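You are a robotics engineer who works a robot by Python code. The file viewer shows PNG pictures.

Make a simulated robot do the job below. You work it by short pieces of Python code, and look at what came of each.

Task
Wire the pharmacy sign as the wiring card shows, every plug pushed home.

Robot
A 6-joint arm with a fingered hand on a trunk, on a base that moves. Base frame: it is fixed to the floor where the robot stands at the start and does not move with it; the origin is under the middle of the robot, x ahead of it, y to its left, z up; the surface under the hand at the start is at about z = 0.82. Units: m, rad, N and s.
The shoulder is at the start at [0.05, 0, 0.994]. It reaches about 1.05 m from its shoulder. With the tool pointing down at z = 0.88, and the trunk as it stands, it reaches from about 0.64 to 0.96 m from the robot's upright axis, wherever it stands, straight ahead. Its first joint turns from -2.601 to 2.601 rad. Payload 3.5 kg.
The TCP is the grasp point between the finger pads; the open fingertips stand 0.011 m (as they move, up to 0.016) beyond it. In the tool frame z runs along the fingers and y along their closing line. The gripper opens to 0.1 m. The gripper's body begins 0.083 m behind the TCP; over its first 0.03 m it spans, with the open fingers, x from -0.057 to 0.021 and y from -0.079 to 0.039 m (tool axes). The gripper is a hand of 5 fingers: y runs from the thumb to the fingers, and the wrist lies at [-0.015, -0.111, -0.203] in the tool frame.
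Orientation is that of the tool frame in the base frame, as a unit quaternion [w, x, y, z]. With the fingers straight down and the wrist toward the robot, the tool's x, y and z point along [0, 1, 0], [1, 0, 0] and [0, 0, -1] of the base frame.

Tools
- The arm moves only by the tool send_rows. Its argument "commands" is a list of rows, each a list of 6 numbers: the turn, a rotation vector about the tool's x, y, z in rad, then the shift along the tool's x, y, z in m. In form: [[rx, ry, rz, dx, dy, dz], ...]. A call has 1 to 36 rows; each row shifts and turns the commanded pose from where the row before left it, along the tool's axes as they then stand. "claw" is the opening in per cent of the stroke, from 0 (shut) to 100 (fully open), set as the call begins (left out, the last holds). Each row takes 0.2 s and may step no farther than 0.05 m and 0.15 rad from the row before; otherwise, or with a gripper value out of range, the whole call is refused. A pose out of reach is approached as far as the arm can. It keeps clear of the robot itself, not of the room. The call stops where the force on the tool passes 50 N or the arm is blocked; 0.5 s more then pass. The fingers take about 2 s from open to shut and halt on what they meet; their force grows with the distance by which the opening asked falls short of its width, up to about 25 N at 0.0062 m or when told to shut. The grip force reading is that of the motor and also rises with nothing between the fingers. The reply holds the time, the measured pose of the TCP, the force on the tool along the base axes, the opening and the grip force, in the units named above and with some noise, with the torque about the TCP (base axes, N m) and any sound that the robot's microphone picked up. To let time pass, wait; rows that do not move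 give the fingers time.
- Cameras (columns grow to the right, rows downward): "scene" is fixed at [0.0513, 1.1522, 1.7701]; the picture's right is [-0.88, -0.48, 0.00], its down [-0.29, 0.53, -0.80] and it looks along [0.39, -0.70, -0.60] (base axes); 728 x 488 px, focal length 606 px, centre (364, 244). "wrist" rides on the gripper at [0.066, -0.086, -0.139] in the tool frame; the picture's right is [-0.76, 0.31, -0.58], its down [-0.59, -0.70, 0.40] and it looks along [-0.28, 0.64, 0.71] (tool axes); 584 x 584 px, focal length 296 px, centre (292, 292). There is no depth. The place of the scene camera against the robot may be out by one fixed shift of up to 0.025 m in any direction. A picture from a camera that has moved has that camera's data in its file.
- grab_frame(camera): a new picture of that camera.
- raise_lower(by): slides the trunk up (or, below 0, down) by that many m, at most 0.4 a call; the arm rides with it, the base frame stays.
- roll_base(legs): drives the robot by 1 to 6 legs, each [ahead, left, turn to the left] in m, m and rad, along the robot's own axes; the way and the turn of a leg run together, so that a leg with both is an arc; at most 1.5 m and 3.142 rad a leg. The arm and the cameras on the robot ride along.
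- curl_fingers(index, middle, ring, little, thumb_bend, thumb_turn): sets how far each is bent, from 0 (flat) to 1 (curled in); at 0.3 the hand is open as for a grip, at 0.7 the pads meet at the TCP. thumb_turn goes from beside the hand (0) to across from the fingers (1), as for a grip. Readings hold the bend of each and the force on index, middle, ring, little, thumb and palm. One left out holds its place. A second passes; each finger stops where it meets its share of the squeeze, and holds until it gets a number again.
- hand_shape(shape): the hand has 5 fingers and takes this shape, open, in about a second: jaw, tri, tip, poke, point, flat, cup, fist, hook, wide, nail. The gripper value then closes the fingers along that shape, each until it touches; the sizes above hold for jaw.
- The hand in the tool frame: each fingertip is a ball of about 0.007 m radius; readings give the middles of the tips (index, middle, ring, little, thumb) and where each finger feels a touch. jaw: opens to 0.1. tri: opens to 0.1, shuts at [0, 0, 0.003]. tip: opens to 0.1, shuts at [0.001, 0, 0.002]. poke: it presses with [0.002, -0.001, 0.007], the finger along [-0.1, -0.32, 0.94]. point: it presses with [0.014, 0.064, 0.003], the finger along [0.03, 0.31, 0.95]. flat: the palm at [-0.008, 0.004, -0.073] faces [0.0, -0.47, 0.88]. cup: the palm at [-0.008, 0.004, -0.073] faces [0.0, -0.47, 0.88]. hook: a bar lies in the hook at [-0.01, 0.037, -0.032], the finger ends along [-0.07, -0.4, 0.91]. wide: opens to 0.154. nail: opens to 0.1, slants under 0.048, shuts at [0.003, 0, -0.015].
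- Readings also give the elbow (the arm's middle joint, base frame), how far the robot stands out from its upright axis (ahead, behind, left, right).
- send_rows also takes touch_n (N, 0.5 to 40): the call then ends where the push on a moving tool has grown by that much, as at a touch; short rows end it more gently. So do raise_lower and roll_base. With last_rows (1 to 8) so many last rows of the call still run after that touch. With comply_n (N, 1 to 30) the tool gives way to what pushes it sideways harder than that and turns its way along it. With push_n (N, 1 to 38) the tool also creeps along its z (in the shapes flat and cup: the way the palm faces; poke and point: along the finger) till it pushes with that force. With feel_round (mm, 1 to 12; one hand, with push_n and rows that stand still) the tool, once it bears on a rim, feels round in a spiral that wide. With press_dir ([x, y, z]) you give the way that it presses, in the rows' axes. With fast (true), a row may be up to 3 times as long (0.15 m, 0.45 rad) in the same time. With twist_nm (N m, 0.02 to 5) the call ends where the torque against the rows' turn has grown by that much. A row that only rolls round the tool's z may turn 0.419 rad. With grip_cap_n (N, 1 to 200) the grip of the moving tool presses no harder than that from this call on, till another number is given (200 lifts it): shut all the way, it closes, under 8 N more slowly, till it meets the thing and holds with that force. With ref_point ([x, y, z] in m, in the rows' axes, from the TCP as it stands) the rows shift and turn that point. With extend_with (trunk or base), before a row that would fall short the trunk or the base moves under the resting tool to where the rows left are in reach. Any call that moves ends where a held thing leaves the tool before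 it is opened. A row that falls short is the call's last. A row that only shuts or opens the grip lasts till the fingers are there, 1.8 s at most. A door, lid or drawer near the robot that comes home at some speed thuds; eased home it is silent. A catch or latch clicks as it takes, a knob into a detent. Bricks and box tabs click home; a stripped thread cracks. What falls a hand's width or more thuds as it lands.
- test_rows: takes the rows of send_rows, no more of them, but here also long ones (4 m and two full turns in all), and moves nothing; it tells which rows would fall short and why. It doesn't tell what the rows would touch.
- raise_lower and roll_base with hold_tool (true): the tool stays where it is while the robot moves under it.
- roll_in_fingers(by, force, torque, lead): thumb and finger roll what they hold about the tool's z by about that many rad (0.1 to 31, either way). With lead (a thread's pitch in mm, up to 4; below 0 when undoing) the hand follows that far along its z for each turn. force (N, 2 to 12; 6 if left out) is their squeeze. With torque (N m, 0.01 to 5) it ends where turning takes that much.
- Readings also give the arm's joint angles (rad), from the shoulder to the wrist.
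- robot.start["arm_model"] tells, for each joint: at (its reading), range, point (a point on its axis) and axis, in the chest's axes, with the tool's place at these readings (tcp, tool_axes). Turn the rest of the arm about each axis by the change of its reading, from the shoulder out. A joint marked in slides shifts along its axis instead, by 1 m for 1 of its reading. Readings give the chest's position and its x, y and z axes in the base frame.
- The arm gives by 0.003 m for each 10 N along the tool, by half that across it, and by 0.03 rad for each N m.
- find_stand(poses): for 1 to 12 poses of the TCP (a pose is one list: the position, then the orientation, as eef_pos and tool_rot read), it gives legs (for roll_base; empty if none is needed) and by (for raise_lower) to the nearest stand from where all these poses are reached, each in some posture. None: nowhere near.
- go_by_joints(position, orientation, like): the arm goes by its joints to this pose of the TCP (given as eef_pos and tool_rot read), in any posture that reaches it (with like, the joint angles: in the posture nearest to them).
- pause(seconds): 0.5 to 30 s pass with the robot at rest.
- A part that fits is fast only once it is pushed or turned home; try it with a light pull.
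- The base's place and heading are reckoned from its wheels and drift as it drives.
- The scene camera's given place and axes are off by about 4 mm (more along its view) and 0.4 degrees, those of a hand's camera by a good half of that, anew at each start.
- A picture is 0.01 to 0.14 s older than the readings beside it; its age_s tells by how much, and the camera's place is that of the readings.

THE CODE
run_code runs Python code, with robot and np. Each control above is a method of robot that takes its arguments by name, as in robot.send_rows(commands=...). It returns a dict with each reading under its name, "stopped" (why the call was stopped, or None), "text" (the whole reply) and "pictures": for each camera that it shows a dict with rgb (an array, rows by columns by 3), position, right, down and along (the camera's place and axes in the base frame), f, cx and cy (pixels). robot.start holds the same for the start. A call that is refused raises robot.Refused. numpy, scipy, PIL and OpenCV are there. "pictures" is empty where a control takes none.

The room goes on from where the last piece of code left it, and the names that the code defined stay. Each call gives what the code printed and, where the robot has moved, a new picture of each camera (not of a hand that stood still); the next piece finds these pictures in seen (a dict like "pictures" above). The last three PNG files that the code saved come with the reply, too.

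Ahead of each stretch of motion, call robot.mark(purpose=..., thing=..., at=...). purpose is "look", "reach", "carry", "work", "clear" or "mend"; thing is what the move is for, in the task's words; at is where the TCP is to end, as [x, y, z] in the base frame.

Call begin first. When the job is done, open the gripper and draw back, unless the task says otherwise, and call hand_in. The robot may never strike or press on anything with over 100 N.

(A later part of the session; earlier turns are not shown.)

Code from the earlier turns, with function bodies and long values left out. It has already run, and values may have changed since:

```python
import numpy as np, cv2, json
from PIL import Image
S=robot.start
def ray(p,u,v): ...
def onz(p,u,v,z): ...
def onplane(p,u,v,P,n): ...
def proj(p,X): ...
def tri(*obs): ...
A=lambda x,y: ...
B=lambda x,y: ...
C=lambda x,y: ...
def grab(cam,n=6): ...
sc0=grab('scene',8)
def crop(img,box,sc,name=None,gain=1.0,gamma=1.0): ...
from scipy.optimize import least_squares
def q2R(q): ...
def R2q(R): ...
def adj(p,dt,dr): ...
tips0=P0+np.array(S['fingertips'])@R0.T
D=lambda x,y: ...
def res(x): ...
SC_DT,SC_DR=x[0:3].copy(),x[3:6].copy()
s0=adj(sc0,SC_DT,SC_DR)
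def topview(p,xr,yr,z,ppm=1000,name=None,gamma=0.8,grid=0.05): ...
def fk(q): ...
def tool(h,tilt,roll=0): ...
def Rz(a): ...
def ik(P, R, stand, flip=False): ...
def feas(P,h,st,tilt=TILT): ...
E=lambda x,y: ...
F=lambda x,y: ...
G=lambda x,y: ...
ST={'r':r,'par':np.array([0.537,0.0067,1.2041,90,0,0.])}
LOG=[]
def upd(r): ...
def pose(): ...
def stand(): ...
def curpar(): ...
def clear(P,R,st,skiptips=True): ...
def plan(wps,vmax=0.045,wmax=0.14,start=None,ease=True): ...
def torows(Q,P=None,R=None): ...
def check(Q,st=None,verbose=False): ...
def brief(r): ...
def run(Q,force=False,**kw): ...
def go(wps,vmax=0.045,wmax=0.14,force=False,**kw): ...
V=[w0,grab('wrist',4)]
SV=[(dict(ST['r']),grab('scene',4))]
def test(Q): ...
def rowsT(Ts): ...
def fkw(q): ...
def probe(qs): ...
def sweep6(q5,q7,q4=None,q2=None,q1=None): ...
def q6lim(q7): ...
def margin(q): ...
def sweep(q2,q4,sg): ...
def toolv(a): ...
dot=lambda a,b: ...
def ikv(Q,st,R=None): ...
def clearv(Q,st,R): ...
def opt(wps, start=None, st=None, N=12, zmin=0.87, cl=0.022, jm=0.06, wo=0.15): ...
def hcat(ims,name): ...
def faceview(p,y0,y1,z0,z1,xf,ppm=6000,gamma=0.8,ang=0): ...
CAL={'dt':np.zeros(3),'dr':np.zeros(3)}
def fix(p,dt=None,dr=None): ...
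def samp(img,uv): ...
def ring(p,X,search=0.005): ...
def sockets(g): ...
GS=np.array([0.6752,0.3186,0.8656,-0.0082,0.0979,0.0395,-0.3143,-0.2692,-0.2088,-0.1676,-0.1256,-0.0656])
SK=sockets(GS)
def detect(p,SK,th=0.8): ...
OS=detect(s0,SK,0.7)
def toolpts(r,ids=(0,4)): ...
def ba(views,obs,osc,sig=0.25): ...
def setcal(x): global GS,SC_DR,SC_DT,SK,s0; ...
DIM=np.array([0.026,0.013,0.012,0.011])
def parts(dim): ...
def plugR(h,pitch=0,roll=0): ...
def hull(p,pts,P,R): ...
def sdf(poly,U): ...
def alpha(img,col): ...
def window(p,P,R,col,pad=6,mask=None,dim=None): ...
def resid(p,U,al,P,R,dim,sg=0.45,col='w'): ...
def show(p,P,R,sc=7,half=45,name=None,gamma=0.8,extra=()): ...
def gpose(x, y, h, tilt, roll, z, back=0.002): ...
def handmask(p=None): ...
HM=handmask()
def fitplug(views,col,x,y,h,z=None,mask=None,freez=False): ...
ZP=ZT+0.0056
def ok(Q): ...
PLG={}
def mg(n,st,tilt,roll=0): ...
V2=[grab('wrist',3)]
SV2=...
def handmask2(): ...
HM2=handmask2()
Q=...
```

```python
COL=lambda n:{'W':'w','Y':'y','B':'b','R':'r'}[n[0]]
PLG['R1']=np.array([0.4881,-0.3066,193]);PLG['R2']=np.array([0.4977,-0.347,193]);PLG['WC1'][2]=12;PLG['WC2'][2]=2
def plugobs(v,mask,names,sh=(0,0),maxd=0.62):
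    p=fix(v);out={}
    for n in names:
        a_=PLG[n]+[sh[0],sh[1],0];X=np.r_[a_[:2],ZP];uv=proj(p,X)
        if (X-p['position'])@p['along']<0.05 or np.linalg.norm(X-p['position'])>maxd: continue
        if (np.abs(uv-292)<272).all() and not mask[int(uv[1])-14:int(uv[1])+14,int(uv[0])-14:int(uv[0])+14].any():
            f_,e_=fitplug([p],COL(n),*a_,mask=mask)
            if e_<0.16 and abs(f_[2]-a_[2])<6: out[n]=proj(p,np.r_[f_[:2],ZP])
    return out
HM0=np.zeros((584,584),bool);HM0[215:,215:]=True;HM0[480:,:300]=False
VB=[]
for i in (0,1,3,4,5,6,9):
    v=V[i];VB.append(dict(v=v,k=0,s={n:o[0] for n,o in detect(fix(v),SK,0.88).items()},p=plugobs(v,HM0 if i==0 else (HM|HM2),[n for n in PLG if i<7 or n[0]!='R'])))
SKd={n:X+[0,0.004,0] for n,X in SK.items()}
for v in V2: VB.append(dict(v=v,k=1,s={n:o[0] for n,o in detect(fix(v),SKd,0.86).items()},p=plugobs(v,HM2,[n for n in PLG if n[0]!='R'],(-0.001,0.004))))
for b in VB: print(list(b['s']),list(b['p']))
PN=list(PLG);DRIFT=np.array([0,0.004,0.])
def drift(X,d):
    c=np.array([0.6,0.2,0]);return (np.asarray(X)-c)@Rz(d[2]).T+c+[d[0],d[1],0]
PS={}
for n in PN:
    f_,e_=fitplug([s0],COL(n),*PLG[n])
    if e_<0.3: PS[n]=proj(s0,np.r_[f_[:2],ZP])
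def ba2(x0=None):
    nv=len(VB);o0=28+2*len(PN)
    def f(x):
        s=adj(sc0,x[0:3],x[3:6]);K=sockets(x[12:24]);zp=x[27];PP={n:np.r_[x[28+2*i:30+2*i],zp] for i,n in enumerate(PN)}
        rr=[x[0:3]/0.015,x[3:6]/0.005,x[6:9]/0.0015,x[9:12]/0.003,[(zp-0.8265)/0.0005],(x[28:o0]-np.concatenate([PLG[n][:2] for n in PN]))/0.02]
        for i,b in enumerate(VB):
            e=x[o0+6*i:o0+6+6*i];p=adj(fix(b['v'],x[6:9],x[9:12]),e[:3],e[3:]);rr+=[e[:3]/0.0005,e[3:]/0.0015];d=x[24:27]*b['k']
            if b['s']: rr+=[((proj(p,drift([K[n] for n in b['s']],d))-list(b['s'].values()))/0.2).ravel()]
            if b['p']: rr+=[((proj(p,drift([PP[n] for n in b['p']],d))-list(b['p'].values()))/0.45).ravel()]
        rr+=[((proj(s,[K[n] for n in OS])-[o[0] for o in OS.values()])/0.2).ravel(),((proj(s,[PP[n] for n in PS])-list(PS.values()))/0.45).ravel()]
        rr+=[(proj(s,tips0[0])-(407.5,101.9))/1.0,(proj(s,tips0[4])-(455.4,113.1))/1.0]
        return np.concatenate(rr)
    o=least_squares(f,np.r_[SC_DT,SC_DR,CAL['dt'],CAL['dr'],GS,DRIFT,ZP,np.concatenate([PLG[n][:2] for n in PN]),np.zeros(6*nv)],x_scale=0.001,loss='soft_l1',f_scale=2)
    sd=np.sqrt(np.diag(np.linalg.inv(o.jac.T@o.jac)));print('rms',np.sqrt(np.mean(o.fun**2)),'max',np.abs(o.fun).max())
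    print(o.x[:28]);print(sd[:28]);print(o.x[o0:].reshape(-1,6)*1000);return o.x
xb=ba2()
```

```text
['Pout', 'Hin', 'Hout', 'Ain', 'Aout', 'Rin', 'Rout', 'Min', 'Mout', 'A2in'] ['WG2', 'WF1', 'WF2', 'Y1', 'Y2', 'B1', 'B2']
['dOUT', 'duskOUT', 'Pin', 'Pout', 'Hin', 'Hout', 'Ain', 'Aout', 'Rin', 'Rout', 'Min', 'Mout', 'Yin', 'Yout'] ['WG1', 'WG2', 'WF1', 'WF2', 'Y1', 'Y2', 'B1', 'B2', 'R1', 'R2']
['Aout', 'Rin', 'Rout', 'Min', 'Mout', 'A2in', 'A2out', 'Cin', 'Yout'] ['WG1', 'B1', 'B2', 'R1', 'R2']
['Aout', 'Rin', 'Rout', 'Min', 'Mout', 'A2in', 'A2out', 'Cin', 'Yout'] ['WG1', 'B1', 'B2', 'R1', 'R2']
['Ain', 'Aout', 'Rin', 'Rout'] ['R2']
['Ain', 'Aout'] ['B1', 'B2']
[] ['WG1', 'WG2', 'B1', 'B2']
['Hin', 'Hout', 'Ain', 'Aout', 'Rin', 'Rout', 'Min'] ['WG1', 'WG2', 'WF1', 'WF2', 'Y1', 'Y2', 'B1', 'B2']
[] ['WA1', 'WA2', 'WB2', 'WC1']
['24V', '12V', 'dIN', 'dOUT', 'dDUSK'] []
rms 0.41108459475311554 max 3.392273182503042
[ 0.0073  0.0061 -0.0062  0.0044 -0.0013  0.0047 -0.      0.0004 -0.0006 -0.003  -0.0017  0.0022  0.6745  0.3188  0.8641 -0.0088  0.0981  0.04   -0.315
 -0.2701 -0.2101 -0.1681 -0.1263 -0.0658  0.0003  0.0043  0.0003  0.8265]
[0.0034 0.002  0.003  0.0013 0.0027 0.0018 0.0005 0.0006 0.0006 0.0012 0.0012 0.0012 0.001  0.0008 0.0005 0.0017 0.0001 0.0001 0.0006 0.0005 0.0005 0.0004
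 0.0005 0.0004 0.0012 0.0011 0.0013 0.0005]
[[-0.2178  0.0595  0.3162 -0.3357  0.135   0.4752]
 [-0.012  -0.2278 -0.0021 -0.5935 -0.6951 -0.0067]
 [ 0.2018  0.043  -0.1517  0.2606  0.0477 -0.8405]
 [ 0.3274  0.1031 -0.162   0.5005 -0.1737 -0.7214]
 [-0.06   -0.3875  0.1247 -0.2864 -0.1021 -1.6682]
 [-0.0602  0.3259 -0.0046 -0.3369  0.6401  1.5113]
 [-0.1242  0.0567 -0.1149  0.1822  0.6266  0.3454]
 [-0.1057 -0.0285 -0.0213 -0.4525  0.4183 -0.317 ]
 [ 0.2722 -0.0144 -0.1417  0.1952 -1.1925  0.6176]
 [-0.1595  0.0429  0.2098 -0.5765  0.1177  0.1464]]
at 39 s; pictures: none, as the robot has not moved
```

```python
setcal(xb);DRIFT=xb[24:27].copy();ZP=xb[27]
SK={n:drift(X,DRIFT) for n,X in SK.items()}
for i,n in enumerate(PN): PLG[n]=np.r_[drift(np.r_[xb[28+2*i:30+2*i],0],DRIFT)[:2],PLG[n][2]]
def scn(p):
    q=adj(p,SC_DT,SC_DR);q=adj(q,drift(q['position'],DRIFT)-q['position'],[0,0,DRIFT[2]]);return q
print({n:np.round(X,4).tolist() for n,X in SK.items()})
# camera in the tool frame (nominal mount from readings)
Ms=[]
for rr_,v in [(SV[0][0],V[1]),(SV[1][0],V[4]),(SV2[0][0],V2[1]),(SV2[1][0],V2[2])]:
    Rt=q2R(rr_['tool_rot']);Ms.append((Rt.T@(v['position']-np.array(rr_['eef_pos'])),Rt.T@np.stack([v['right'],v['down'],v['along']],1)))
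    print(Ms[-1][0],Ms[-1][1].T.ravel())
MT=np.mean([m[0] for m in Ms],0);u_,_,vt_=np.linalg.svd(np.mean([m[1] for m in Ms],0));MR=u_@vt_
def toolof(v):
    Cm=np.stack([v['right'],v['down'],v['along']],1);u,_,vt=np.linalg.svd(Cm);Rt=u@vt@MR.T;return v['position']-Rt@MT,Rt
def toolcam(v):
    q=dict(v);q['position']=MT.copy();q['right'],q['down'],q['along']=MR.T;return fix(q)
def inR(a,tilt):  # plug axes in the tool frame: yaw, pitch, roll about the level attitude
    return tool(0,tilt).T@plugR(*a)
def alpha_b(img):
    a=np.asarray(img,float);return np.clip((a[...,2]/(a[...,0]+1)-0.70)/0.2,0,1)*np.clip((a[...,2]-35)/25,0,1)
def tipmask(p,r):
    m=HM2.copy();m[300:400,255:310]=False;m=m.astype(np.uint8)
    ft=np.array(r['fingertips']);di=proj(p,ft[0])-proj(p,[0.0014,0.0126,0.0035]);dt=proj(p,ft[4])-proj(p,[0.0005,-0.0087,0.0027])
    cv2.fillPoly(m,[np.round(np.array([(277,328),(281,322),(287,318),(298,297),(312,297),(312,322),(300,335),(293,341),(285,337)])+di).astype(np.int32)],1)
    cv2.fillPoly(m,[np.round(np.array([(261,365),(264,353),(272,347),(281,346),(291,352),(304,353),(309,340),(320,325),(320,400),(268,400)])+dt).astype(np.int32)],1)
    return cv2.dilate(m,np.ones((3,3),np.uint8)).astype(bool)
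def inhand(v,r,col,tilt,x0=None,tip=None,name='a.png',usebarrel=True,pitch0=0):
    p=toolcam(v);tc=[np.array(r['touch'][0]),np.array(r['touch'][4])];mid=(tc[0]+tc[1])/2;mask=tipmask(p,r);R00=tool(0,tilt).T
    x=np.r_[mid+R00@[0.002,0,-0.003],0,pitch0,0] if x0 is None else np.array(x0,float)
    AL=alpha(v['rgb'],col);AB=alpha_b(v['rgb'])
    for sg,pad in ((1.5,8),(0.8,5),(0.5,3.5)):
        b,s,t=parts(DIM);R=inR(x[3:],tilt);hb=hull(p,b,x[:3],R);ht=hull(p,t,x[:3],R)
        u,w=np.meshgrid(np.arange(215,320),np.arange(295,385));U=np.stack([u.ravel(),w.ravel()],1);U=U[~mask[U[:,1],U[:,0]]]
        db,dt_=sdf(hb,U+.5),sdf(ht,U+.5)
        U1=U[(db<pad)&~((dt_<1.5)&(col=='w'))];U2=U[(dt_<pad-1)&(db>1.5)] if usebarrel else U[:0]
        def f(x):
            R=inR(x[3:],tilt);c=[(t_-x[:3])@R for t_ in tc]
            r1=resid(p,U1+.5,AL[U1[:,1],U1[:,0]],x[:3],R,DIM,sg)
            r2=1/(1+np.exp(np.clip(sdf(hull(p,t,x[:3],R),U2+.5)/sg,-30,30)))-AB[U2[:,1],U2[:,0]]
            r3=[(c[0][1]+c[1][1])/2/0.0004,(c[0][0]-c[1][0])/0.002,(c[0][2]-c[1][2])/0.002,((c[0][2]+c[1][2])/2-0.003)/0.002,(x[4]-pitch0)/8]
            r4=[] if tip is None else (proj(p,x[:3]+R[:,0]*(DIM[0]/2+DIM[3]))-tip)/0.5
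            return np.r_[r1/0.45,r2/0.6,r3,r4]
        o=least_squares(f,x,x_scale=[0.001]*3+[3]*3,loss='soft_l1',f_scale=1.5,max_nfev=30);x=o.x
    sd=np.sqrt(np.diag(np.linalg.inv(o.jac.T@o.jac)));R=inR(x[3:],tilt);tp=x[:3]+R[:,0]*(DIM[0]/2+DIM[3])
    print('in hand c',x[:3]*1000,'yaw,pitch,roll',np.round(x[3:],1),'sd',np.round(sd*[1000,1000,1000,1,1,1],1),'contacts',[np.round((t_-x[:3])@R*1000,1).tolist() for t_ in tc],'tip',np.round(tp*1000,1))
    im=show(p,x[:3],R,sc=10,half=42,name=name,extra=tc)
    return dict(x=x,R=R,tip=tp,im=im)
IH=inhand(V2[-1],ST['r'],'r',16)
```

```text
{'24V': [0.6775, 0.6382, 0.8641], '12V': [0.6771, 0.5932, 0.8641], 'dIN': [0.6766, 0.5332, 0.8641], 'dOUT': [0.6762, 0.4913, 0.8641], 'dDUSK': [0.6759, 0.4495, 0.8641], 'duskOUT': [0.6754, 0.3889, 0.8641], 'Pin': [0.6748, 0.3231, 0.8641], 'Pout': [0.6745, 0.2831, 0.8641], 'Hin': [0.674, 0.2251, 0.8641], 'Hout': [0.6736, 0.1851, 0.8641], 'Ain': [0.6731, 0.127, 0.8641], 'Aout': [0.6728, 0.087, 0.8641], 'Rin': [0.6723, 0.0289, 0.8641], 'Rout': [0.6719, -0.0111, 0.8641], 'Min': [0.6714, -0.0692, 0.8641], 'Mout': [0.6711, -0.1092, 0.8641], 'A2in': [0.6706, -0.1673, 0.8641], 'A2out': [0.6702, -0.2072, 0.8641], 'Cin': [0.6697, -0.2653, 0.8641], 'Cout': [0.6694, -0.3053, 0.8641], 'Yin': [0.6689, -0.3634, 0.8641], 'Yout': [0.6686, -0.4034, 0.8641]}
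[ 0.0645 -0.0862 -0.1399] [-0.7573  0.3067 -0.5765 -0.5891 -0.7017  0.4007 -0.2817  0.6431  0.7121]
[ 0.0653 -0.0873 -0.1394] [-0.7581  0.3075 -0.5751 -0.5885 -0.7023  0.4004 -0.2809  0.6421  0.7134]
[ 0.0661 -0.0849 -0.1391] [-0.7568  0.3063 -0.5774 -0.5892 -0.7022  0.3998 -0.2829  0.6428  0.7119]
[ 0.0662 -0.0847 -0.1385] [-0.7583  0.3077 -0.5747 -0.5872 -0.7053  0.3972 -0.2831  0.6387  0.7156]
in hand c [2.1399 3.6078 8.5076] yaw,pitch,roll [ -4.8   0.4 -13.2] sd [0.3 0.5 0.9 1.3 2.  2. ] contacts [[-2.7, -5.3, 3.9], [-2.8, 6.2, 6.6]] tip [24.5  5.5 14.8]
at 39 s; pictures: a.png
```

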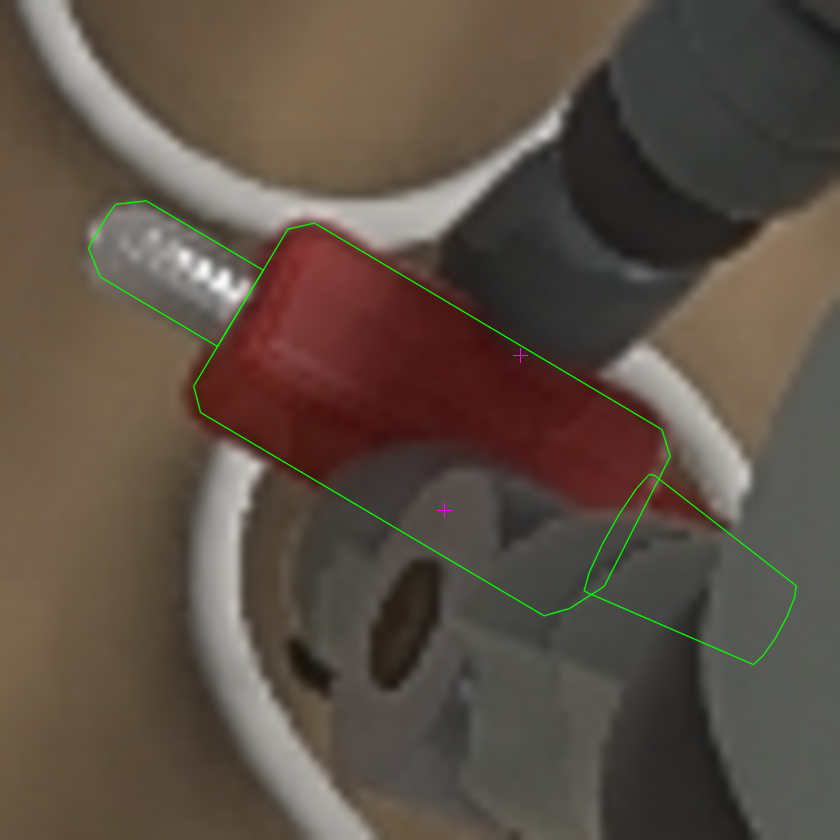

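```python
for rr_,v in [(S,S['pictures']['wrist']),(ST['r'],ST['r']['pictures']['wrist'])]:
    Rt=q2R(rr_['tool_rot']);print(Rt.T@(v['position']-np.array(rr_['eef_pos'])),(Rt.T@np.stack([v['right'],v['down'],v['along']],1)).T.ravel())
CH=0.0012
def parts(dim):
    L,W,H,B=dim[:4];c=CH
    body=np.array([[sx*(L/2-a*c),sy*(W/2-b*c),sz*(H/2-d*c)] for sx in(-1,1) for sy in(-1,1) for sz in(-1,1) for a,b,d in((0,1,1),(1,0,1),(1,1,0),(0.29,0.29,1),(1,0.29,0.29),(0.29,1,0.29))])
    th=np.linspace(0,2*np.pi,12,endpoint=False);circ=lambda x,r:np.stack([x+0*th,r*np.cos(th),r*np.sin(th)],1)
    return body,np.vstack([circ(-L/2,0.0040),circ(-L/2-0.012,0.0025)]),np.vstack([circ(L/2,0.00275),circ(L/2+B-0.0015,0.00275),circ(L/2+B,0.0016)])
def edgepts(p,P,R,mask=None,rng=2.5,barrel=False):
    # strongest colour edge near the model outline, along its normals
    b,s,t=parts(DIM);hb=hull(p,b,P,R);hs=hull(p,s,P,R);ht=hull(p,t,P,R);img=np.asarray(p['rgb'],float);out=[]
    H_,oth=(ht,[hb]) if barrel else (hb,[hs,ht])
    for A_,B_ in zip(H_,np.roll(H_,-1,0)):
        l=np.linalg.norm(B_-A_)
        if l<1.5: continue
        e=(B_-A_)/l;n=np.array([e[1],-e[0]])
        for s_ in np.arange(0.5,l,1.0):
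            c=A_+e*s_
            if min(sdf(o,c[None])[0] for o in oth)<1.5: continue
            k=np.arange(-rng,rng+.01,0.1);L_=c+k[:,None]*n
            if mask is not None and mask[np.clip(L_[:,1].astype(int),0,583),np.clip(L_[:,0].astype(int),0,583)].any(): continue
            g=np.zeros(len(k))
            for ch in range(3):
                d=sum(samp(img[...,ch],L_+n*0.6+e*o)-samp(img[...,ch],L_-n*0.6+e*o) for o in(-0.7,0,0.7))/3;g+=d**2
            g=np.sqrt(g);i=int(np.argmax(g*np.exp(-0.5*(k/rng)**2)))
            if 0<i<len(k)-1 and g[i]>10:
                j=max(0,i-4);i=j+int(np.argmax(g[j:i+5]));out.append(L_[i])
    return np.array(out).reshape(-1,2)
cases=[(V[5],'R2',0),(V[6],'R2',0),(V[6],'R1',0),(V[4],'R1',0),(V[4],'R2',0),(V[4],'WG1',0),(V2[2],'WA1',1),(V2[2],'WA2',1),(V[4],'B1',0)]
cs=[]
for v,n,k in cases:
    p=fix(v);f_,e_=fitplug([p],COL(n),*(PLG[n]-[0,0.0043*(1-k),0]),mask=HM);cs.append([p,f_[:3]])
for it in range(3):
    Ee=[edgepts(p,np.r_[a_[:2],ZP],plugR(a_[2]),HM,rng=2.0) for p,a_ in cs]
    def f(x):
        global CH
        CH=x[3];return np.concatenate([sdf(hull(p,parts(np.r_[x[:3],0.01])[0],np.r_[x[4+3*i:6+3*i],0.8207+x[2]/2],plugR(x[6+3*i])),e) for i,((p,_),e) in enumerate(zip(cs,Ee))])
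    o=least_squares(f,np.r_[DIM[:3],CH,np.concatenate([c[1] for c in cs])],x_scale=np.r_[[0.001]*4,[0.001,0.001,2]*len(cs)],loss='soft_l1',f_scale=0.3,max_nfev=30)
    DIM[:3]=o.x[:3];CH=o.x[3];ZP=0.8207+DIM[2]/2
    for i,c in enumerate(cs): c[1]=o.x[4+3*i:7+3*i]
    print(o.x[:4]*1000,np.median(np.abs(o.fun)))
hcat([show(cs[i][0],np.r_[cs[i][1][:2],ZP],plugR(cs[i][1][2]),sc=8,half=48) for i in (1,7)],'a.png');
```

```text
Traceback (most recent call last):
  File "code39", line 2, in <module>
    for rr_,v in [(S,S['pictures']['wrist']),(ST['r'],ST['r']['pictures']['wrist'])]:
                                                      ~~~~~~~~~~~~~~~~~~~^^^^^^^^^
KeyError: 'wrist'
at 39 s; pictures: none, as the robot has not moved
```

```python
for rr_,v in [(S,S['pictures']['wrist']),(LOG[0] if 0 else {'tool_rot':[0.001,0.708,0.707,-0.001],'eef_pos':[0.537,0.0067,1.2041]},S['pictures']['wrist'])]:
    Rt=q2R(rr_['tool_rot']);print(Rt.T@(v['position']-np.array(rr_['eef_pos'])),(Rt.T@np.stack([v['right'],v['down'],v['along']],1)).T.ravel())
CH=0.0012
def parts(dim):
    L,W,H,B=dim[:4];c=CH
    body=np.array([[sx*(L/2-a*c),sy*(W/2-b*c),sz*(H/2-d*c)] for sx in(-1,1) for sy in(-1,1) for sz in(-1,1) for a,b,d in((0,1,1),(1,0,1),(1,1,0),(0.29,0.29,1),(1,0.29,0.29),(0.29,1,0.29))])
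    th=np.linspace(0,2*np.pi,12,endpoint=False);circ=lambda x,r:np.stack([x+0*th,r*np.cos(th),r*np.sin(th)],1)
    return body,np.vstack([circ(-L/2,0.0040),circ(-L/2-0.012,0.0025)]),np.vstack([circ(L/2,0.00275),circ(L/2+B-0.0015,0.00275),circ(L/2+B,0.0016)])
def edgepts(p,P,R,mask=None,rng=2.5,barrel=False):
    b,s,t=parts(DIM);hb=hull(p,b,P,R);hs=hull(p,s,P,R);ht=hull(p,t,P,R);img=np.asarray(p['rgb'],float);out=[]
    H_,oth=(ht,[hb]) if barrel else (hb,[hs,ht])
    for A_,B_ in zip(H_,np.roll(H_,-1,0)):
        l=np.linalg.norm(B_-A_)
        if l<0.8: continue
        e=(B_-A_)/l;n=np.array([e[1],-e[0]])
        for s_ in np.arange(0.4,l,1.0):
            c=A_+e*s_
            if min(sdf(o,c[None])[0] for o in oth)<1.5: continue
            k=np.arange(-rng,rng+.01,0.1);L_=c+k[:,None]*n
            if mask is not None and mask[np.clip(L_[:,1].astype(int),0,583),np.clip(L_[:,0].astype(int),0,583)].any(): continue
            g=np.zeros(len(k))
            for ch in range(3):
                d=sum(samp(img[...,ch],L_+n*0.6+e*o)-samp(img[...,ch],L_-n*0.6+e*o) for o in(-0.7,0,0.7))/3;g+=d**2
            g=np.sqrt(g);i=int(np.argmax(g*np.exp(-0.5*(k/rng)**2)))
            if 0<i<len(k)-1 and g[i]>10:
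                j=max(0,i-4);i=j+int(np.argmax(g[j:i+5]));out.append(L_[i])
    return np.array(out).reshape(-1,2)
cases=[(V[5],'R2',0),(V[6],'R2',0),(V[6],'R1',0),(V[4],'R1',0),(V[4],'R2',0),(V[4],'WG1',0),(V2[2],'WA1',1),(V2[2],'WA2',1),(V[4],'B1',0)]
cs=[]
for v,n,k in cases:
    p=fix(v);f_,e_=fitplug([p],COL(n),*(PLG[n]-[0,0.0043*(1-k),0]),mask=HM);cs.append([p,f_[:3]])
for it in range(3):
    Ee=[edgepts(p,np.r_[a_[:2],ZP],plugR(a_[2]),HM,rng=2.0) for p,a_ in cs]
    def f(x):
        global CH
        CH=x[3];return np.concatenate([sdf(hull(p,parts(np.r_[x[:3],0.01])[0],np.r_[x[4+3*i:6+3*i],0.8207+x[2]/2],plugR(x[6+3*i])),e) for i,((p,_),e) in enumerate(zip(cs,Ee))])
    o=least_squares(f,np.r_[DIM[:3],CH,np.concatenate([c[1] for c in cs])],x_scale=np.r_[[0.001]*4,[0.001,0.001,2]*len(cs)],loss='soft_l1',f_scale=0.3,max_nfev=30)
    DIM[:3]=o.x[:3];CH=o.x[3];ZP=0.8207+DIM[2]/2
    for i,c in enumerate(cs): c[1]=o.x[4+3*i:7+3*i]
    print(o.x[:4]*1000,np.median(np.abs(o.fun)))
hcat([show(cs[i][0],np.r_[cs[i][1][:2],ZP],plugR(cs[i][1][2]),sc=8,half=48) for i in (1,7)],'a.png');
```

```text
[ 0.0652 -0.0858 -0.1389] [-0.7565  0.308  -0.577  -0.5897 -0.7026  0.3982 -0.2828  0.6414  0.7132]
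[ 0.0649 -0.0854 -0.1392] [-0.7581  0.308  -0.5749 -0.5886 -0.7026  0.3999 -0.2808  0.6414  0.714 ]
[27.8003 12.0142 11.4522  2.0775] 0.16286732937663828
[27.7181 11.9454 11.8236  2.1739] 0.17094249290273922
[27.7212 11.953  11.9039  2.2437] 0.12286945734589949
at 39 s; pictures: a.png
```

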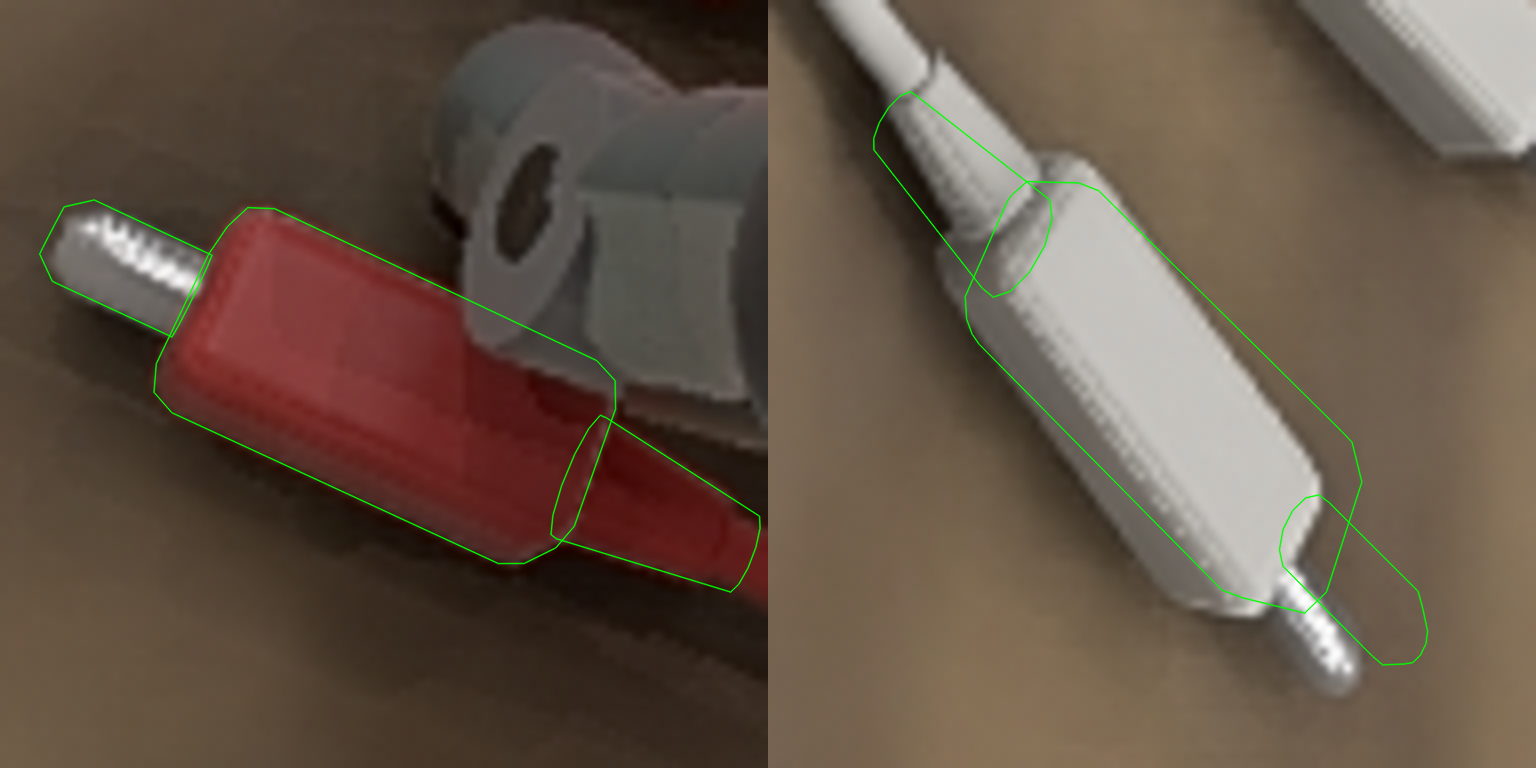

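```python
DIM[:]=[0.0278,0.012,0.012,0.0094];CH=0.002;ZP=0.8267;ZT=0.8207
MT=np.array([0.0656,-0.0857,-0.1391])
_alpha=alpha
def alpha(img,col):
    if col!='w': return _alpha(img,col)
    a=np.asarray(img,float);return np.clip((a[...,2]/(a[...,0]+1)-0.75)/0.15,0,1)*np.clip((a[...,2]-45)/25,0,1)
def inhand(v,r,col,tilt,x0=None,tip=None,name='a.png',usebarrel=True,pitch0=0,skip=False,psd=6):
    p=toolcam(v);tc=[np.array(r['touch'][0]),np.array(r['touch'][4])];mid=(tc[0]+tc[1])/2;mask=tipmask(p,r);R00=tool(0,tilt).T
    x=np.r_[mid+R00@[0.002,0,-0.003],0,pitch0,0] if x0 is None else np.array(x0,float)
    AL=alpha(v['rgb'],col);AB=alpha_b(v['rgb']);t=parts(DIM)[2];b=parts(DIM)[0]
    def pri(x):
        R=inR(x[3:],tilt);c=[(t_-x[:3])@R for t_ in tc]
        r3=[(c[0][1]+c[1][1])/2/0.0004,(c[0][0]-c[1][0])/0.0015,(c[0][2]-c[1][2])/0.0015,((c[0][2]+c[1][2])/2-0.003)/0.002,(x[4]-pitch0)/psd]
        return np.r_[r3,[] if tip is None else (proj(p,x[:3]+R[:,0]*(DIM[0]/2+DIM[3]))-tip)/0.4]
    for sg,pad in (() if skip else ((1.5,8),(0.7,5))):
        R=inR(x[3:],tilt);hb=hull(p,b,x[:3],R);ht=hull(p,t,x[:3],R)
        u,w=np.meshgrid(np.arange(215,320),np.arange(295,385));U=np.stack([u.ravel(),w.ravel()],1);U=U[~mask[U[:,1],U[:,0]]]
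        db,dt_=sdf(hb,U+.5),sdf(ht,U+.5)
        U1=U[(db<pad)&~((dt_<1.5)&(col=='w'))];U2=U[(dt_<pad-1)&(db>1.5)] if usebarrel else U[:0]
        def f(x):
            R=inR(x[3:],tilt)
            r1=resid(p,U1+.5,AL[U1[:,1],U1[:,0]],x[:3],R,DIM,sg)
            r2=1/(1+np.exp(np.clip(sdf(hull(p,t,x[:3],R),U2+.5)/sg,-30,30)))-AB[U2[:,1],U2[:,0]]
            return np.r_[r1/0.6,r2/0.8,pri(x)]
        x=least_squares(f,x,x_scale=[0.001]*3+[3]*3,loss='soft_l1',f_scale=1.5,max_nfev=25).x
    for rng in (2.2,1.5):
        R=inR(x[3:],tilt);E1=edgepts(p,x[:3],R,mask,rng);E2=edgepts(p,x[:3],R,mask,rng,True) if usebarrel else np.zeros((0,2))
        def f(x):
            R=inR(x[3:],tilt);return np.r_[sdf(hull(p,b,x[:3],R),E1)/0.6,sdf(hull(p,t,x[:3],R),E2)/0.8,pri(x)]
        o=least_squares(f,x,x_scale=[0.001]*3+[3]*3,loss='soft_l1',f_scale=1.0,max_nfev=25);x=o.x
    sd=np.sqrt(np.diag(np.linalg.inv(o.jac.T@o.jac)));R=inR(x[3:],tilt);tp=x[:3]+R[:,0]*(DIM[0]/2+DIM[3])
    print('in hand c',np.round(x[:3]*1000,1),'ypr',np.round(x[3:],1),'sd',np.round(sd*[1000,1000,1000,1,1,1],1),'contacts',[np.round((t_-x[:3])@R*1000,1).tolist() for t_ in tc],'tip',np.round(tp*1000,1))
    im=show(p,x[:3],R,sc=9,half=40,extra=tc);box=proj(p,x[:3]).astype(int)-40
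    for e in np.vstack([E1,E2]): cv2.circle(im,tuple(int(k) for k in (e-box)*9),1,(255,255,0),-1)
    if name: Image.fromarray(im).save(name)
    return dict(x=x,R=R,tip=tp,im=im)
IH=inhand(V2[-1],ST['r'],'r',16)
I1=inhand(V2[1],SV2[0][0],'r',16,name=None);I0=inhand(V[9],SV[2][0],'r',16,name=None)
hcat([I0['im'],IH['im']],'a.png')
p=fix(V2[-1]);Pt,Rt=toolof(V2[-1]);print(Pt,pose()[0],'tip',Pt+Rt@IH['tip'],'axis',Rt@IH['R'][:,0])
for n in ('24V','12V','dIN'): print(n,SK[n],ring(p,SK[n]))
```

```text
in hand c [3.1 2.4 6.1] ypr [-1.3  3.4 -7.8] sd [0.3 0.4 0.7 1.8 2.9 2.1] contacts [[-3.0, -5.6, 1.9], [-2.5, 6.0, 3.5]] tip [25.8  2.9 11.2]
in hand c [1.9 5.1 9.1] ypr [ 2.6  9.6 -5.7] sd [0.5 0.8 1.3 2.2 3.5 2.3] contacts [[-1.6, -4.2, 5.2], [-1.1, 7.7, 7.5]] tip [25.   4.1 11.7]
in hand c [2.2 4.7 8.9] ypr [ 0.1  1.2 -3.8] sd [0.3 0.5 0.8 2.2 3.4 1.9] contacts [[-2.4, -5.6, 5.1], [-1.5, 6.2, 6.9]] tip [24.7  4.7 14.8]
[0.5926 0.5885 0.8716] [0.5919 0.5889 0.8723] tip [0.6206 0.5856 0.868 ] axis [ 0.9977 -0.0225  0.0644]
24V [0.6775 0.6382 0.8641] (array([ 88.8634, 362.7081]), 0.9461949467658997, array([0.6775, 0.6383, 0.8644]))
12V [0.6771 0.5932 0.8641] (array([147.7403, 296.1302]), 0.9607675671577454, array([0.6771, 0.5935, 0.8643]))
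dIN [0.6766 0.5332 0.8641] (array([200.9668, 236.0172]), 0.9391012787818909, array([0.6766, 0.5336, 0.8642]))
at 39 s; pictures: a.png
```

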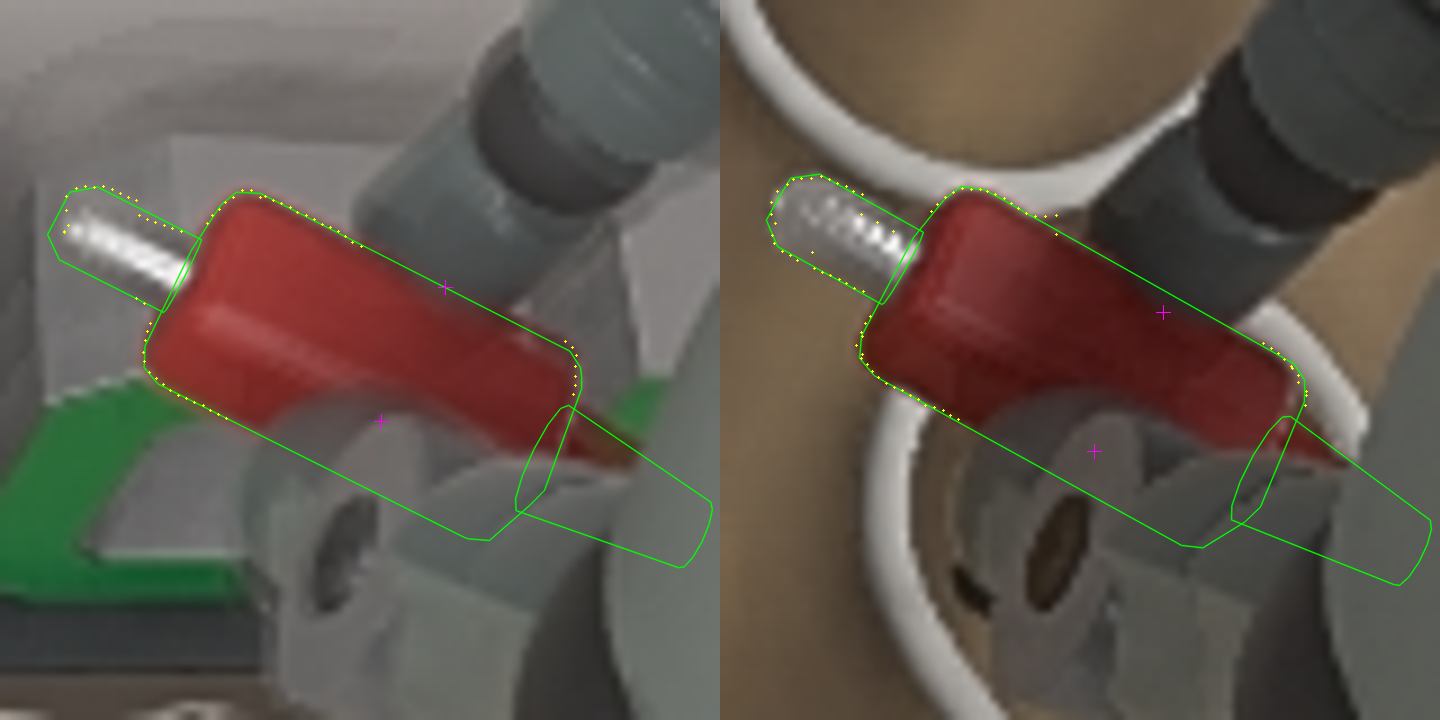

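```python
def upd(r):
    ST['r']=r;ST['PR']=None;LOG.append({k:v for k,v in r.items() if k not in('pictures','text')});return r
def pose():
    if ST.get('PR') is not None: return ST['PR']
    r=ST['r'];return np.array(r['eef_pos']),q2R(r['tool_rot'])
def look(n=3):
    v=grab('wrist',n);ST['PR']=toolof(v);ST['v']=v;return v
NH=-0.5;NV=np.array([np.cos(np.radians(NH)),np.sin(np.radians(NH)),0])
def aim(IH,Sx,gap,tilt,roll=0,k=0.7):
    y_,p_=IH['x'][3:5]*k
    h=NH-y_;t=tilt-p_
    return np.r_[Sx-NV*gap-tool(h,t,roll)@IH['tip'],h,t,roll]
v=look()
S12=ring(fix(v),SK['12V'])[2]
g=aim(IH,S12,0.006,16);a=aim(IH,S12,0.022,16)
r=run(plan([a,g],vmax=0.02));v=look();print(r['touch'])
IH=inhand(v,r,'r',16,x0=IH['x'],name=None)
Pt,Rt=pose();print('tip-socket mm',(Pt+Rt@IH['tip']-S12)*1000,'axis',Rt@IH['R'][:,0],Pt-g[:3])
hcat([IH['im'],crop(v['rgb'],(190,270,320,400),6,gamma=0.8)],'a.png');
```

```text
rows 4 margin 0.151 joint 3 row 3 clear (0.0197, 'boxes', 2) row 3 max joint step 0.03
t 40.4 stop: None | pose [0.6424 0.5965 0.8681] [-0.  13.7 -0.1] F [0.1, -0.7, 0.0] gap 0.0068 grip 10.7 ff 11.0 11.1 {}
[[0.0012, 0.0087, 0.0028], None, None, None, [0.0007, -0.0026, 0.0034]]
in hand c [2.5 4.1 8.9] ypr [-5.6 -0.2 -4.9] sd [0.3 0.5 0.8 1.8 2.9 1.8] contacts [[-2.5, -5.3, 5.0], [-3.9, 6.0, 5.3]] tip [24.7  6.4 15.3]
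tip-socket mm [-5.4229 -2.875  -5.0087] axis [ 0.9942 -0.0972 -0.047 ] [ 0.0007  0.0007 -0.0007]
at 40 s; pictures: scene, wrist, a.png
```

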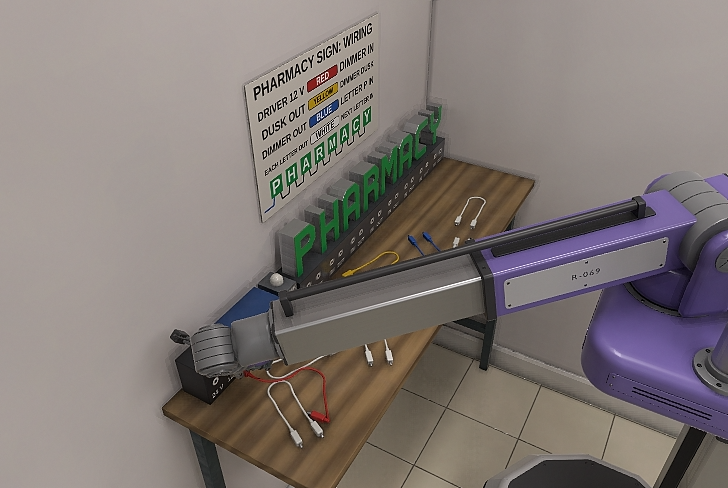

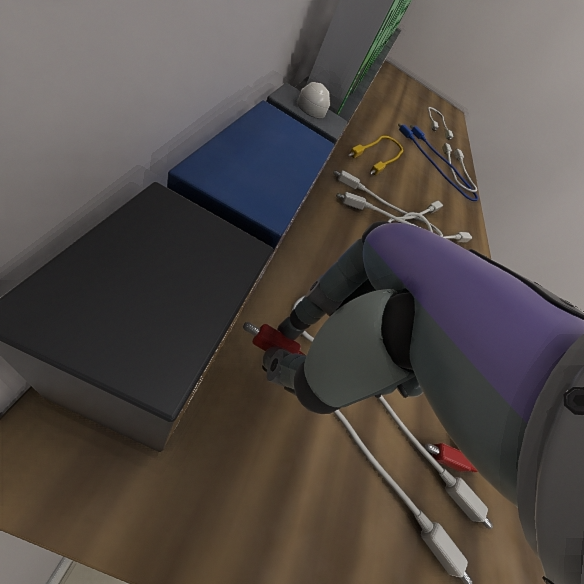

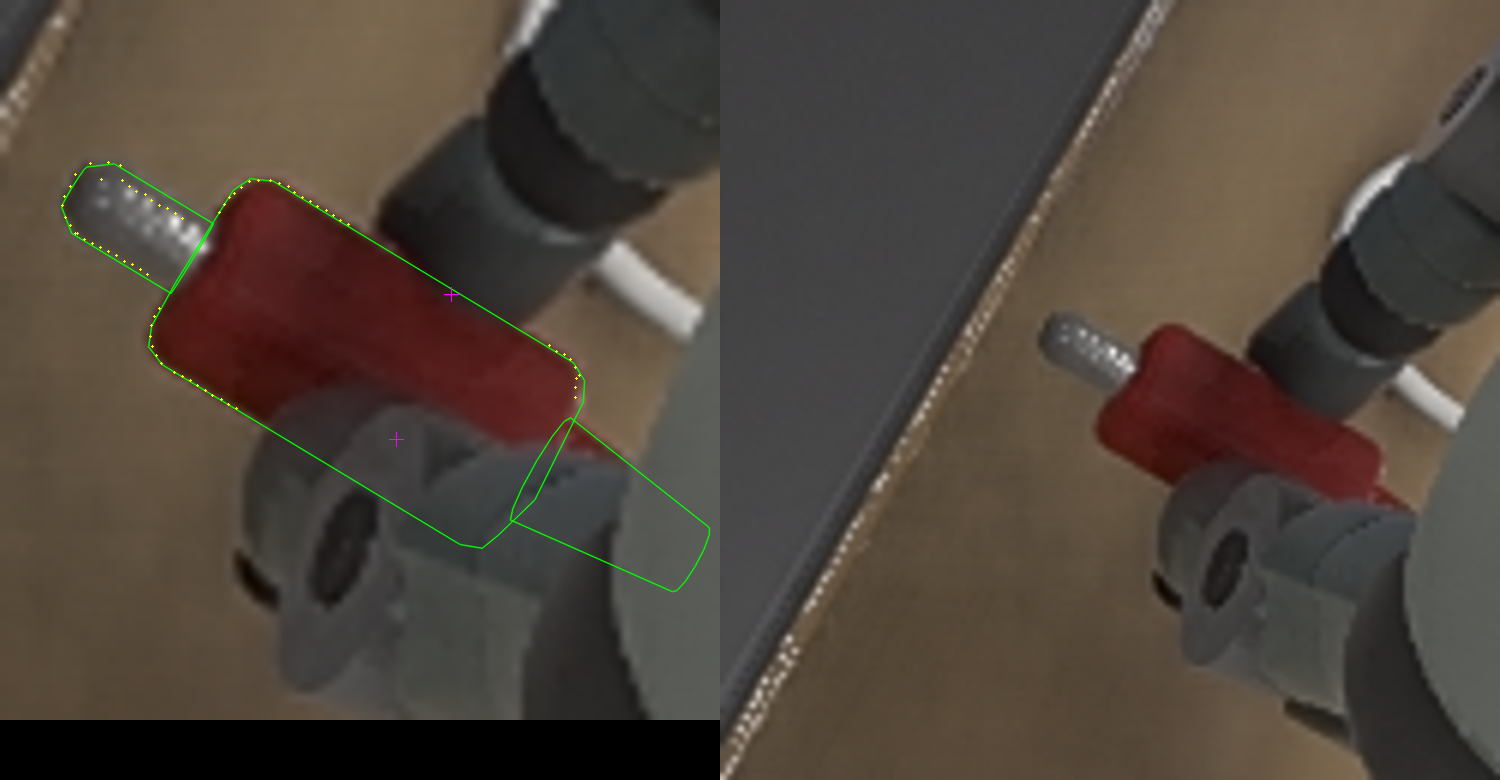

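```python
vs=[V[8],V[9],V2[0],V2[1],V2[2],v]
ims=[np.array(crop(q['rgb'],(235,310,315,385),6,gamma=0.8)) for q in vs]
for im in ims:
    for k in range(0,480,60): cv2.line(im,(k,0),(k,450),(0,255,255),1) if k%120==0 else None
    for k in range(0,450,120): cv2.line(im,(0,k),(480,k),(0,255,255),1)
Image.fromarray(np.vstack([np.hstack(ims[:3]),np.hstack(ims[3:])])).save('a.png')
for L_ in LOG[-7:]: print(L_['clock'],L_['fingertips'][0],L_['fingertips'][4],L_.get('touch',[0]*5)[0],L_.get('touch',[0]*5)[4],L_['finger_gap'],L_['bend'])
Pt8,Rt8=toolof(V[8]);r8=[L_ for L_ in LOG if abs(L_['clock']-16.6)<0.01][0]
I8=inhand(V[8],r8,'r',16,name='b.png');print('centre z',(Pt8+Rt8@I8['x'][:3]),'tip',Pt8+Rt8@I8['tip'],Pt8,r8['eef_pos'])
fr=[robot.grab_frame(camera='wrist')['pictures']['wrist'] for i in range(4)]
print([f_['age_s'] for f_ in fr],[float(np.abs(cv2.GaussianBlur(f_['rgb'].astype(np.float32),(5,5),0)-cv2.GaussianBlur(fr[0]['rgb'].astype(np.float32),(5,5),0))[320:380,240:310].mean()) for f_ in fr])
```

```text
16.1 [0.0003, 0.012, 0.0026] [0.0006, -0.0126, 0.0027] [0.0014, 0.0061, 0.0029] [-0.0046, -0.0137, 0.0115] 0.0194 [0.67, 0.91, 0.94, 0.96, 0.66, 1.0]
16.6 [0.0036, 0.0131, 0.0031] [0.0013, -0.0076, 0.0016] [0.0021, 0.0087, 0.0034] [0.0006, -0.0033, 0.0016] 0.0084 [0.66, 0.93, 0.96, 0.98, 0.67, 1.0]
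21.2 [0.0007, 0.0132, 0.003] [0.0021, -0.0072, 0.0018] [0.0013, 0.01, 0.003] [0.0024, -0.0019, 0.0022] 0.0089 [0.65, 1.0, 1.0, 1.0, 0.7, 1.0]
26.0 [0.001, 0.0116, 0.0031] [0.0006, -0.0089, 0.0028] [0.0014, 0.0081, 0.0035] [0.0012, -0.0033, 0.0025] 0.0069 [0.66, 1.0, 1.0, 1.0, 0.69, 1.0]
32.8 [0.0012, 0.0141, 0.0036] [0.0004, -0.0077, 0.0021] [0.0011, 0.0089, 0.0034] [0.0011, -0.0032, 0.0022] 0.0093 [0.65, 1.0, 1.0, 1.0, 0.68, 1.0]
38.3 [0.0014, 0.0126, 0.0035] [0.0005, -0.0087, 0.0027] [0.0006, 0.0076, 0.0029] [0.0014, -0.0041, 0.0031] 0.0058 [0.65, 1.0, 1.0, 1.0, 0.69, 1.0]
40.4 [0.0014, 0.0126, 0.0035] [0.0016, -0.0085, 0.0031] [0.0012, 0.0087, 0.0028] [0.0007, -0.0026, 0.0034] 0.0068 [0.65, 1.0, 1.0, 1.0, 0.69, 1.0]
in hand c [3.4 2.9 6.7] ypr [ -4.4 -17.4   5.6] sd [0.2 0.3 0.6 1.1 1.9 3. ] contacts [[-2.5, -5.7, 2.8], [-5.6, 6.1, 2.0]] tip [22.8  4.6 19.6]
centre z [ 0.4849 -0.3041  0.8257] tip [ 0.4629 -0.3076  0.8186] [ 0.4905 -0.3057  0.8313] [0.4905, -0.3053, 0.8312]
[0.051, 0.051, 0.051, 0.051] [0.0, 1.0786789655685425, 2.031721591949463, 4.67844820022583]
at 40 s; pictures: a.png, b.png
```

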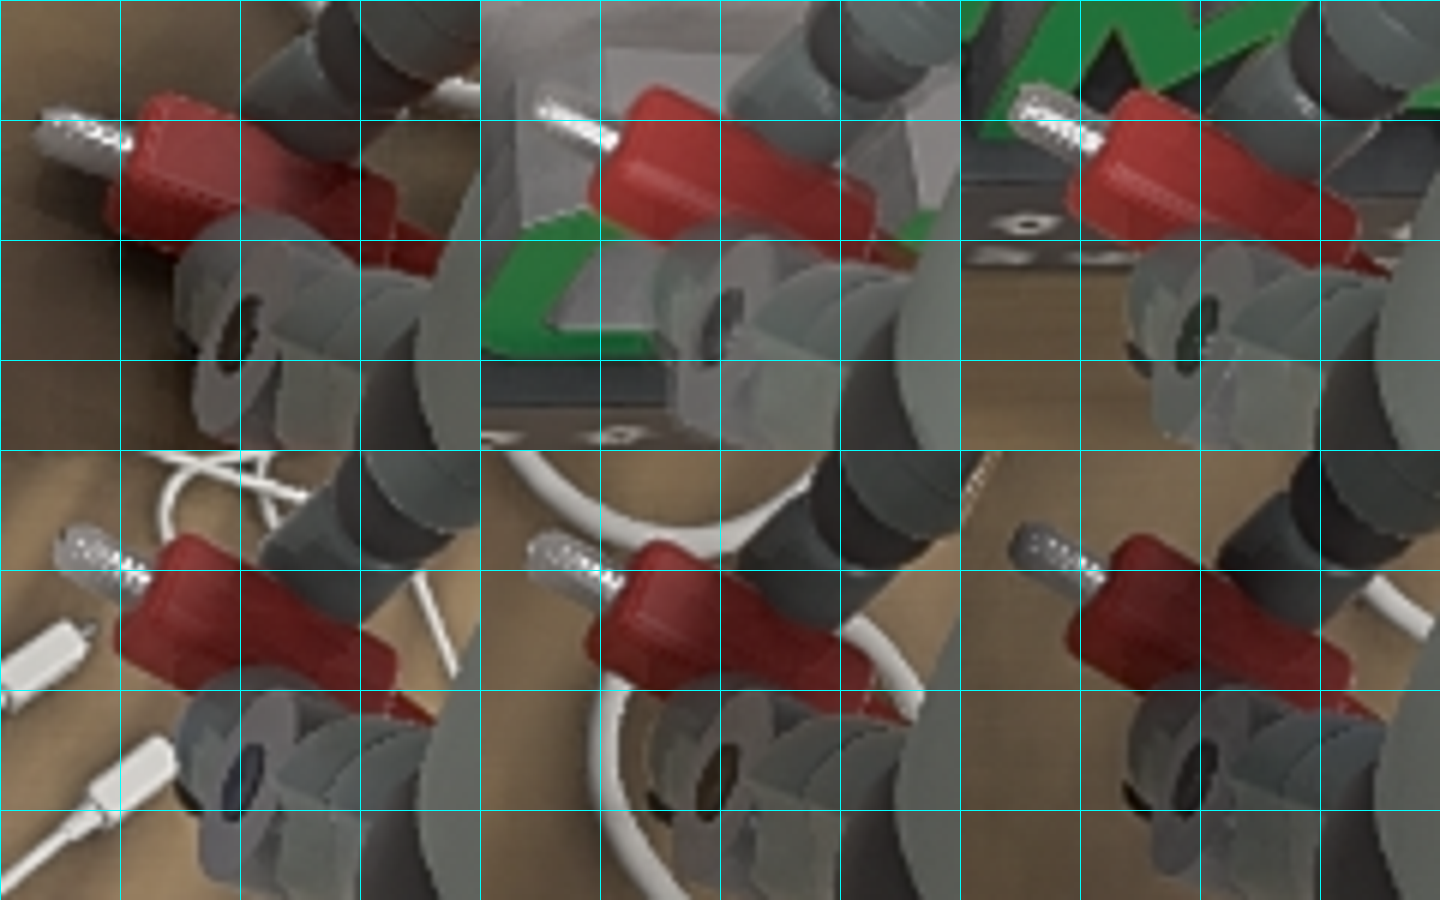

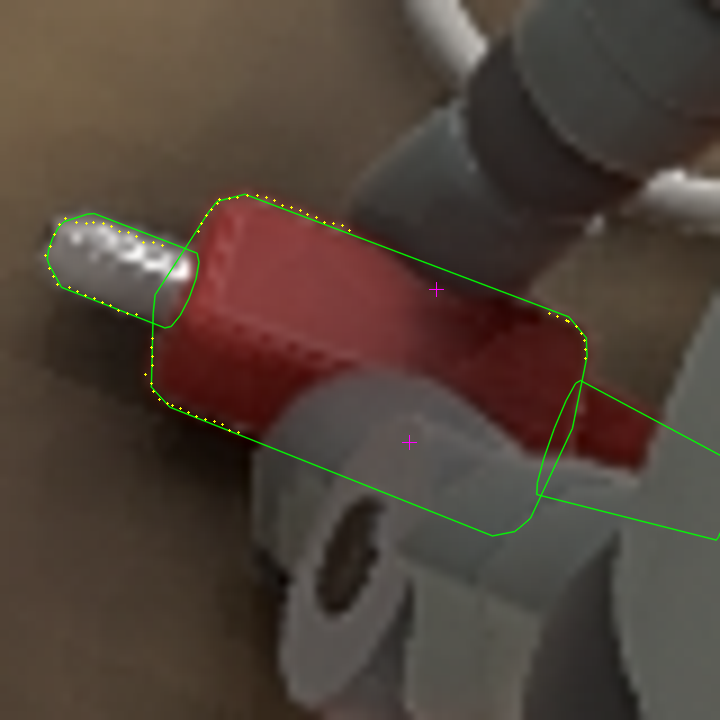

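```python
TIP=np.array([0.026,0.0032,0.0103])
v=look();p=curpar();Pt,Rt=pose();e=Pt+Rt@TIP-S12;print('tip-socket',e*1000)
robot.mark(purpose="work",thing="red plug into DRIVER 12 V",at=[0.659,0.596,0.868])
p0=p.copy();p0[1:3]-=e[1:]
Q=np.array([p0+np.r_[NV*d,0,0,0] for d in np.arange(0.003,0.0181,0.003)])
r=run(Q,touch_n=4.0);v=look();Pt,Rt=pose();print('tip-socket',(Pt+Rt@TIP-S12)*1000,r['touch'],r['text'][-300:])
crop(v['rgb'],(200,280,330,400),7,'a.png',gamma=0.8);
```

```text
tip-socket [-5.3812  0.349   0.1844]
rows 6 margin 0.072 joint 3 row 5 clear (0.0012, 'boxes', 2) row 5 max joint step 0.00
t 42.0 stop: stopped in row 6: the force on the tool changed by as much as was asked; the commanded pose now lies on the row's line, as far along as the tool got | pose [0.6518 0.5976 0.8687] [-0.  13.7 -0.1] F [-2.4, 0.1, 0.1] gap 0.0082 grip 20.2 ff 17.3 16.6 {}
tip-socket [ 3.1871 -0.8896  0.5251] [[0.002, 0.01, 0.0031], None, None, None, [0.0009, -0.002, 0.002]] 65, 0.337, 0.548, 0.318]
chest position: [-0.0658, 0.2249, 1.2121]
chest axes: [[1.0, 0.0004, -0.0007], [-0.0004, 1.0, -0.0017], [0.0007, 0.0017, 1.0]]
stopped in row 6: the force on the tool changed by as much as was asked; the commanded pose now lies on the row's line, as far along as the tool got
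at 42 s; pictures: scene, wrist, a.png
```

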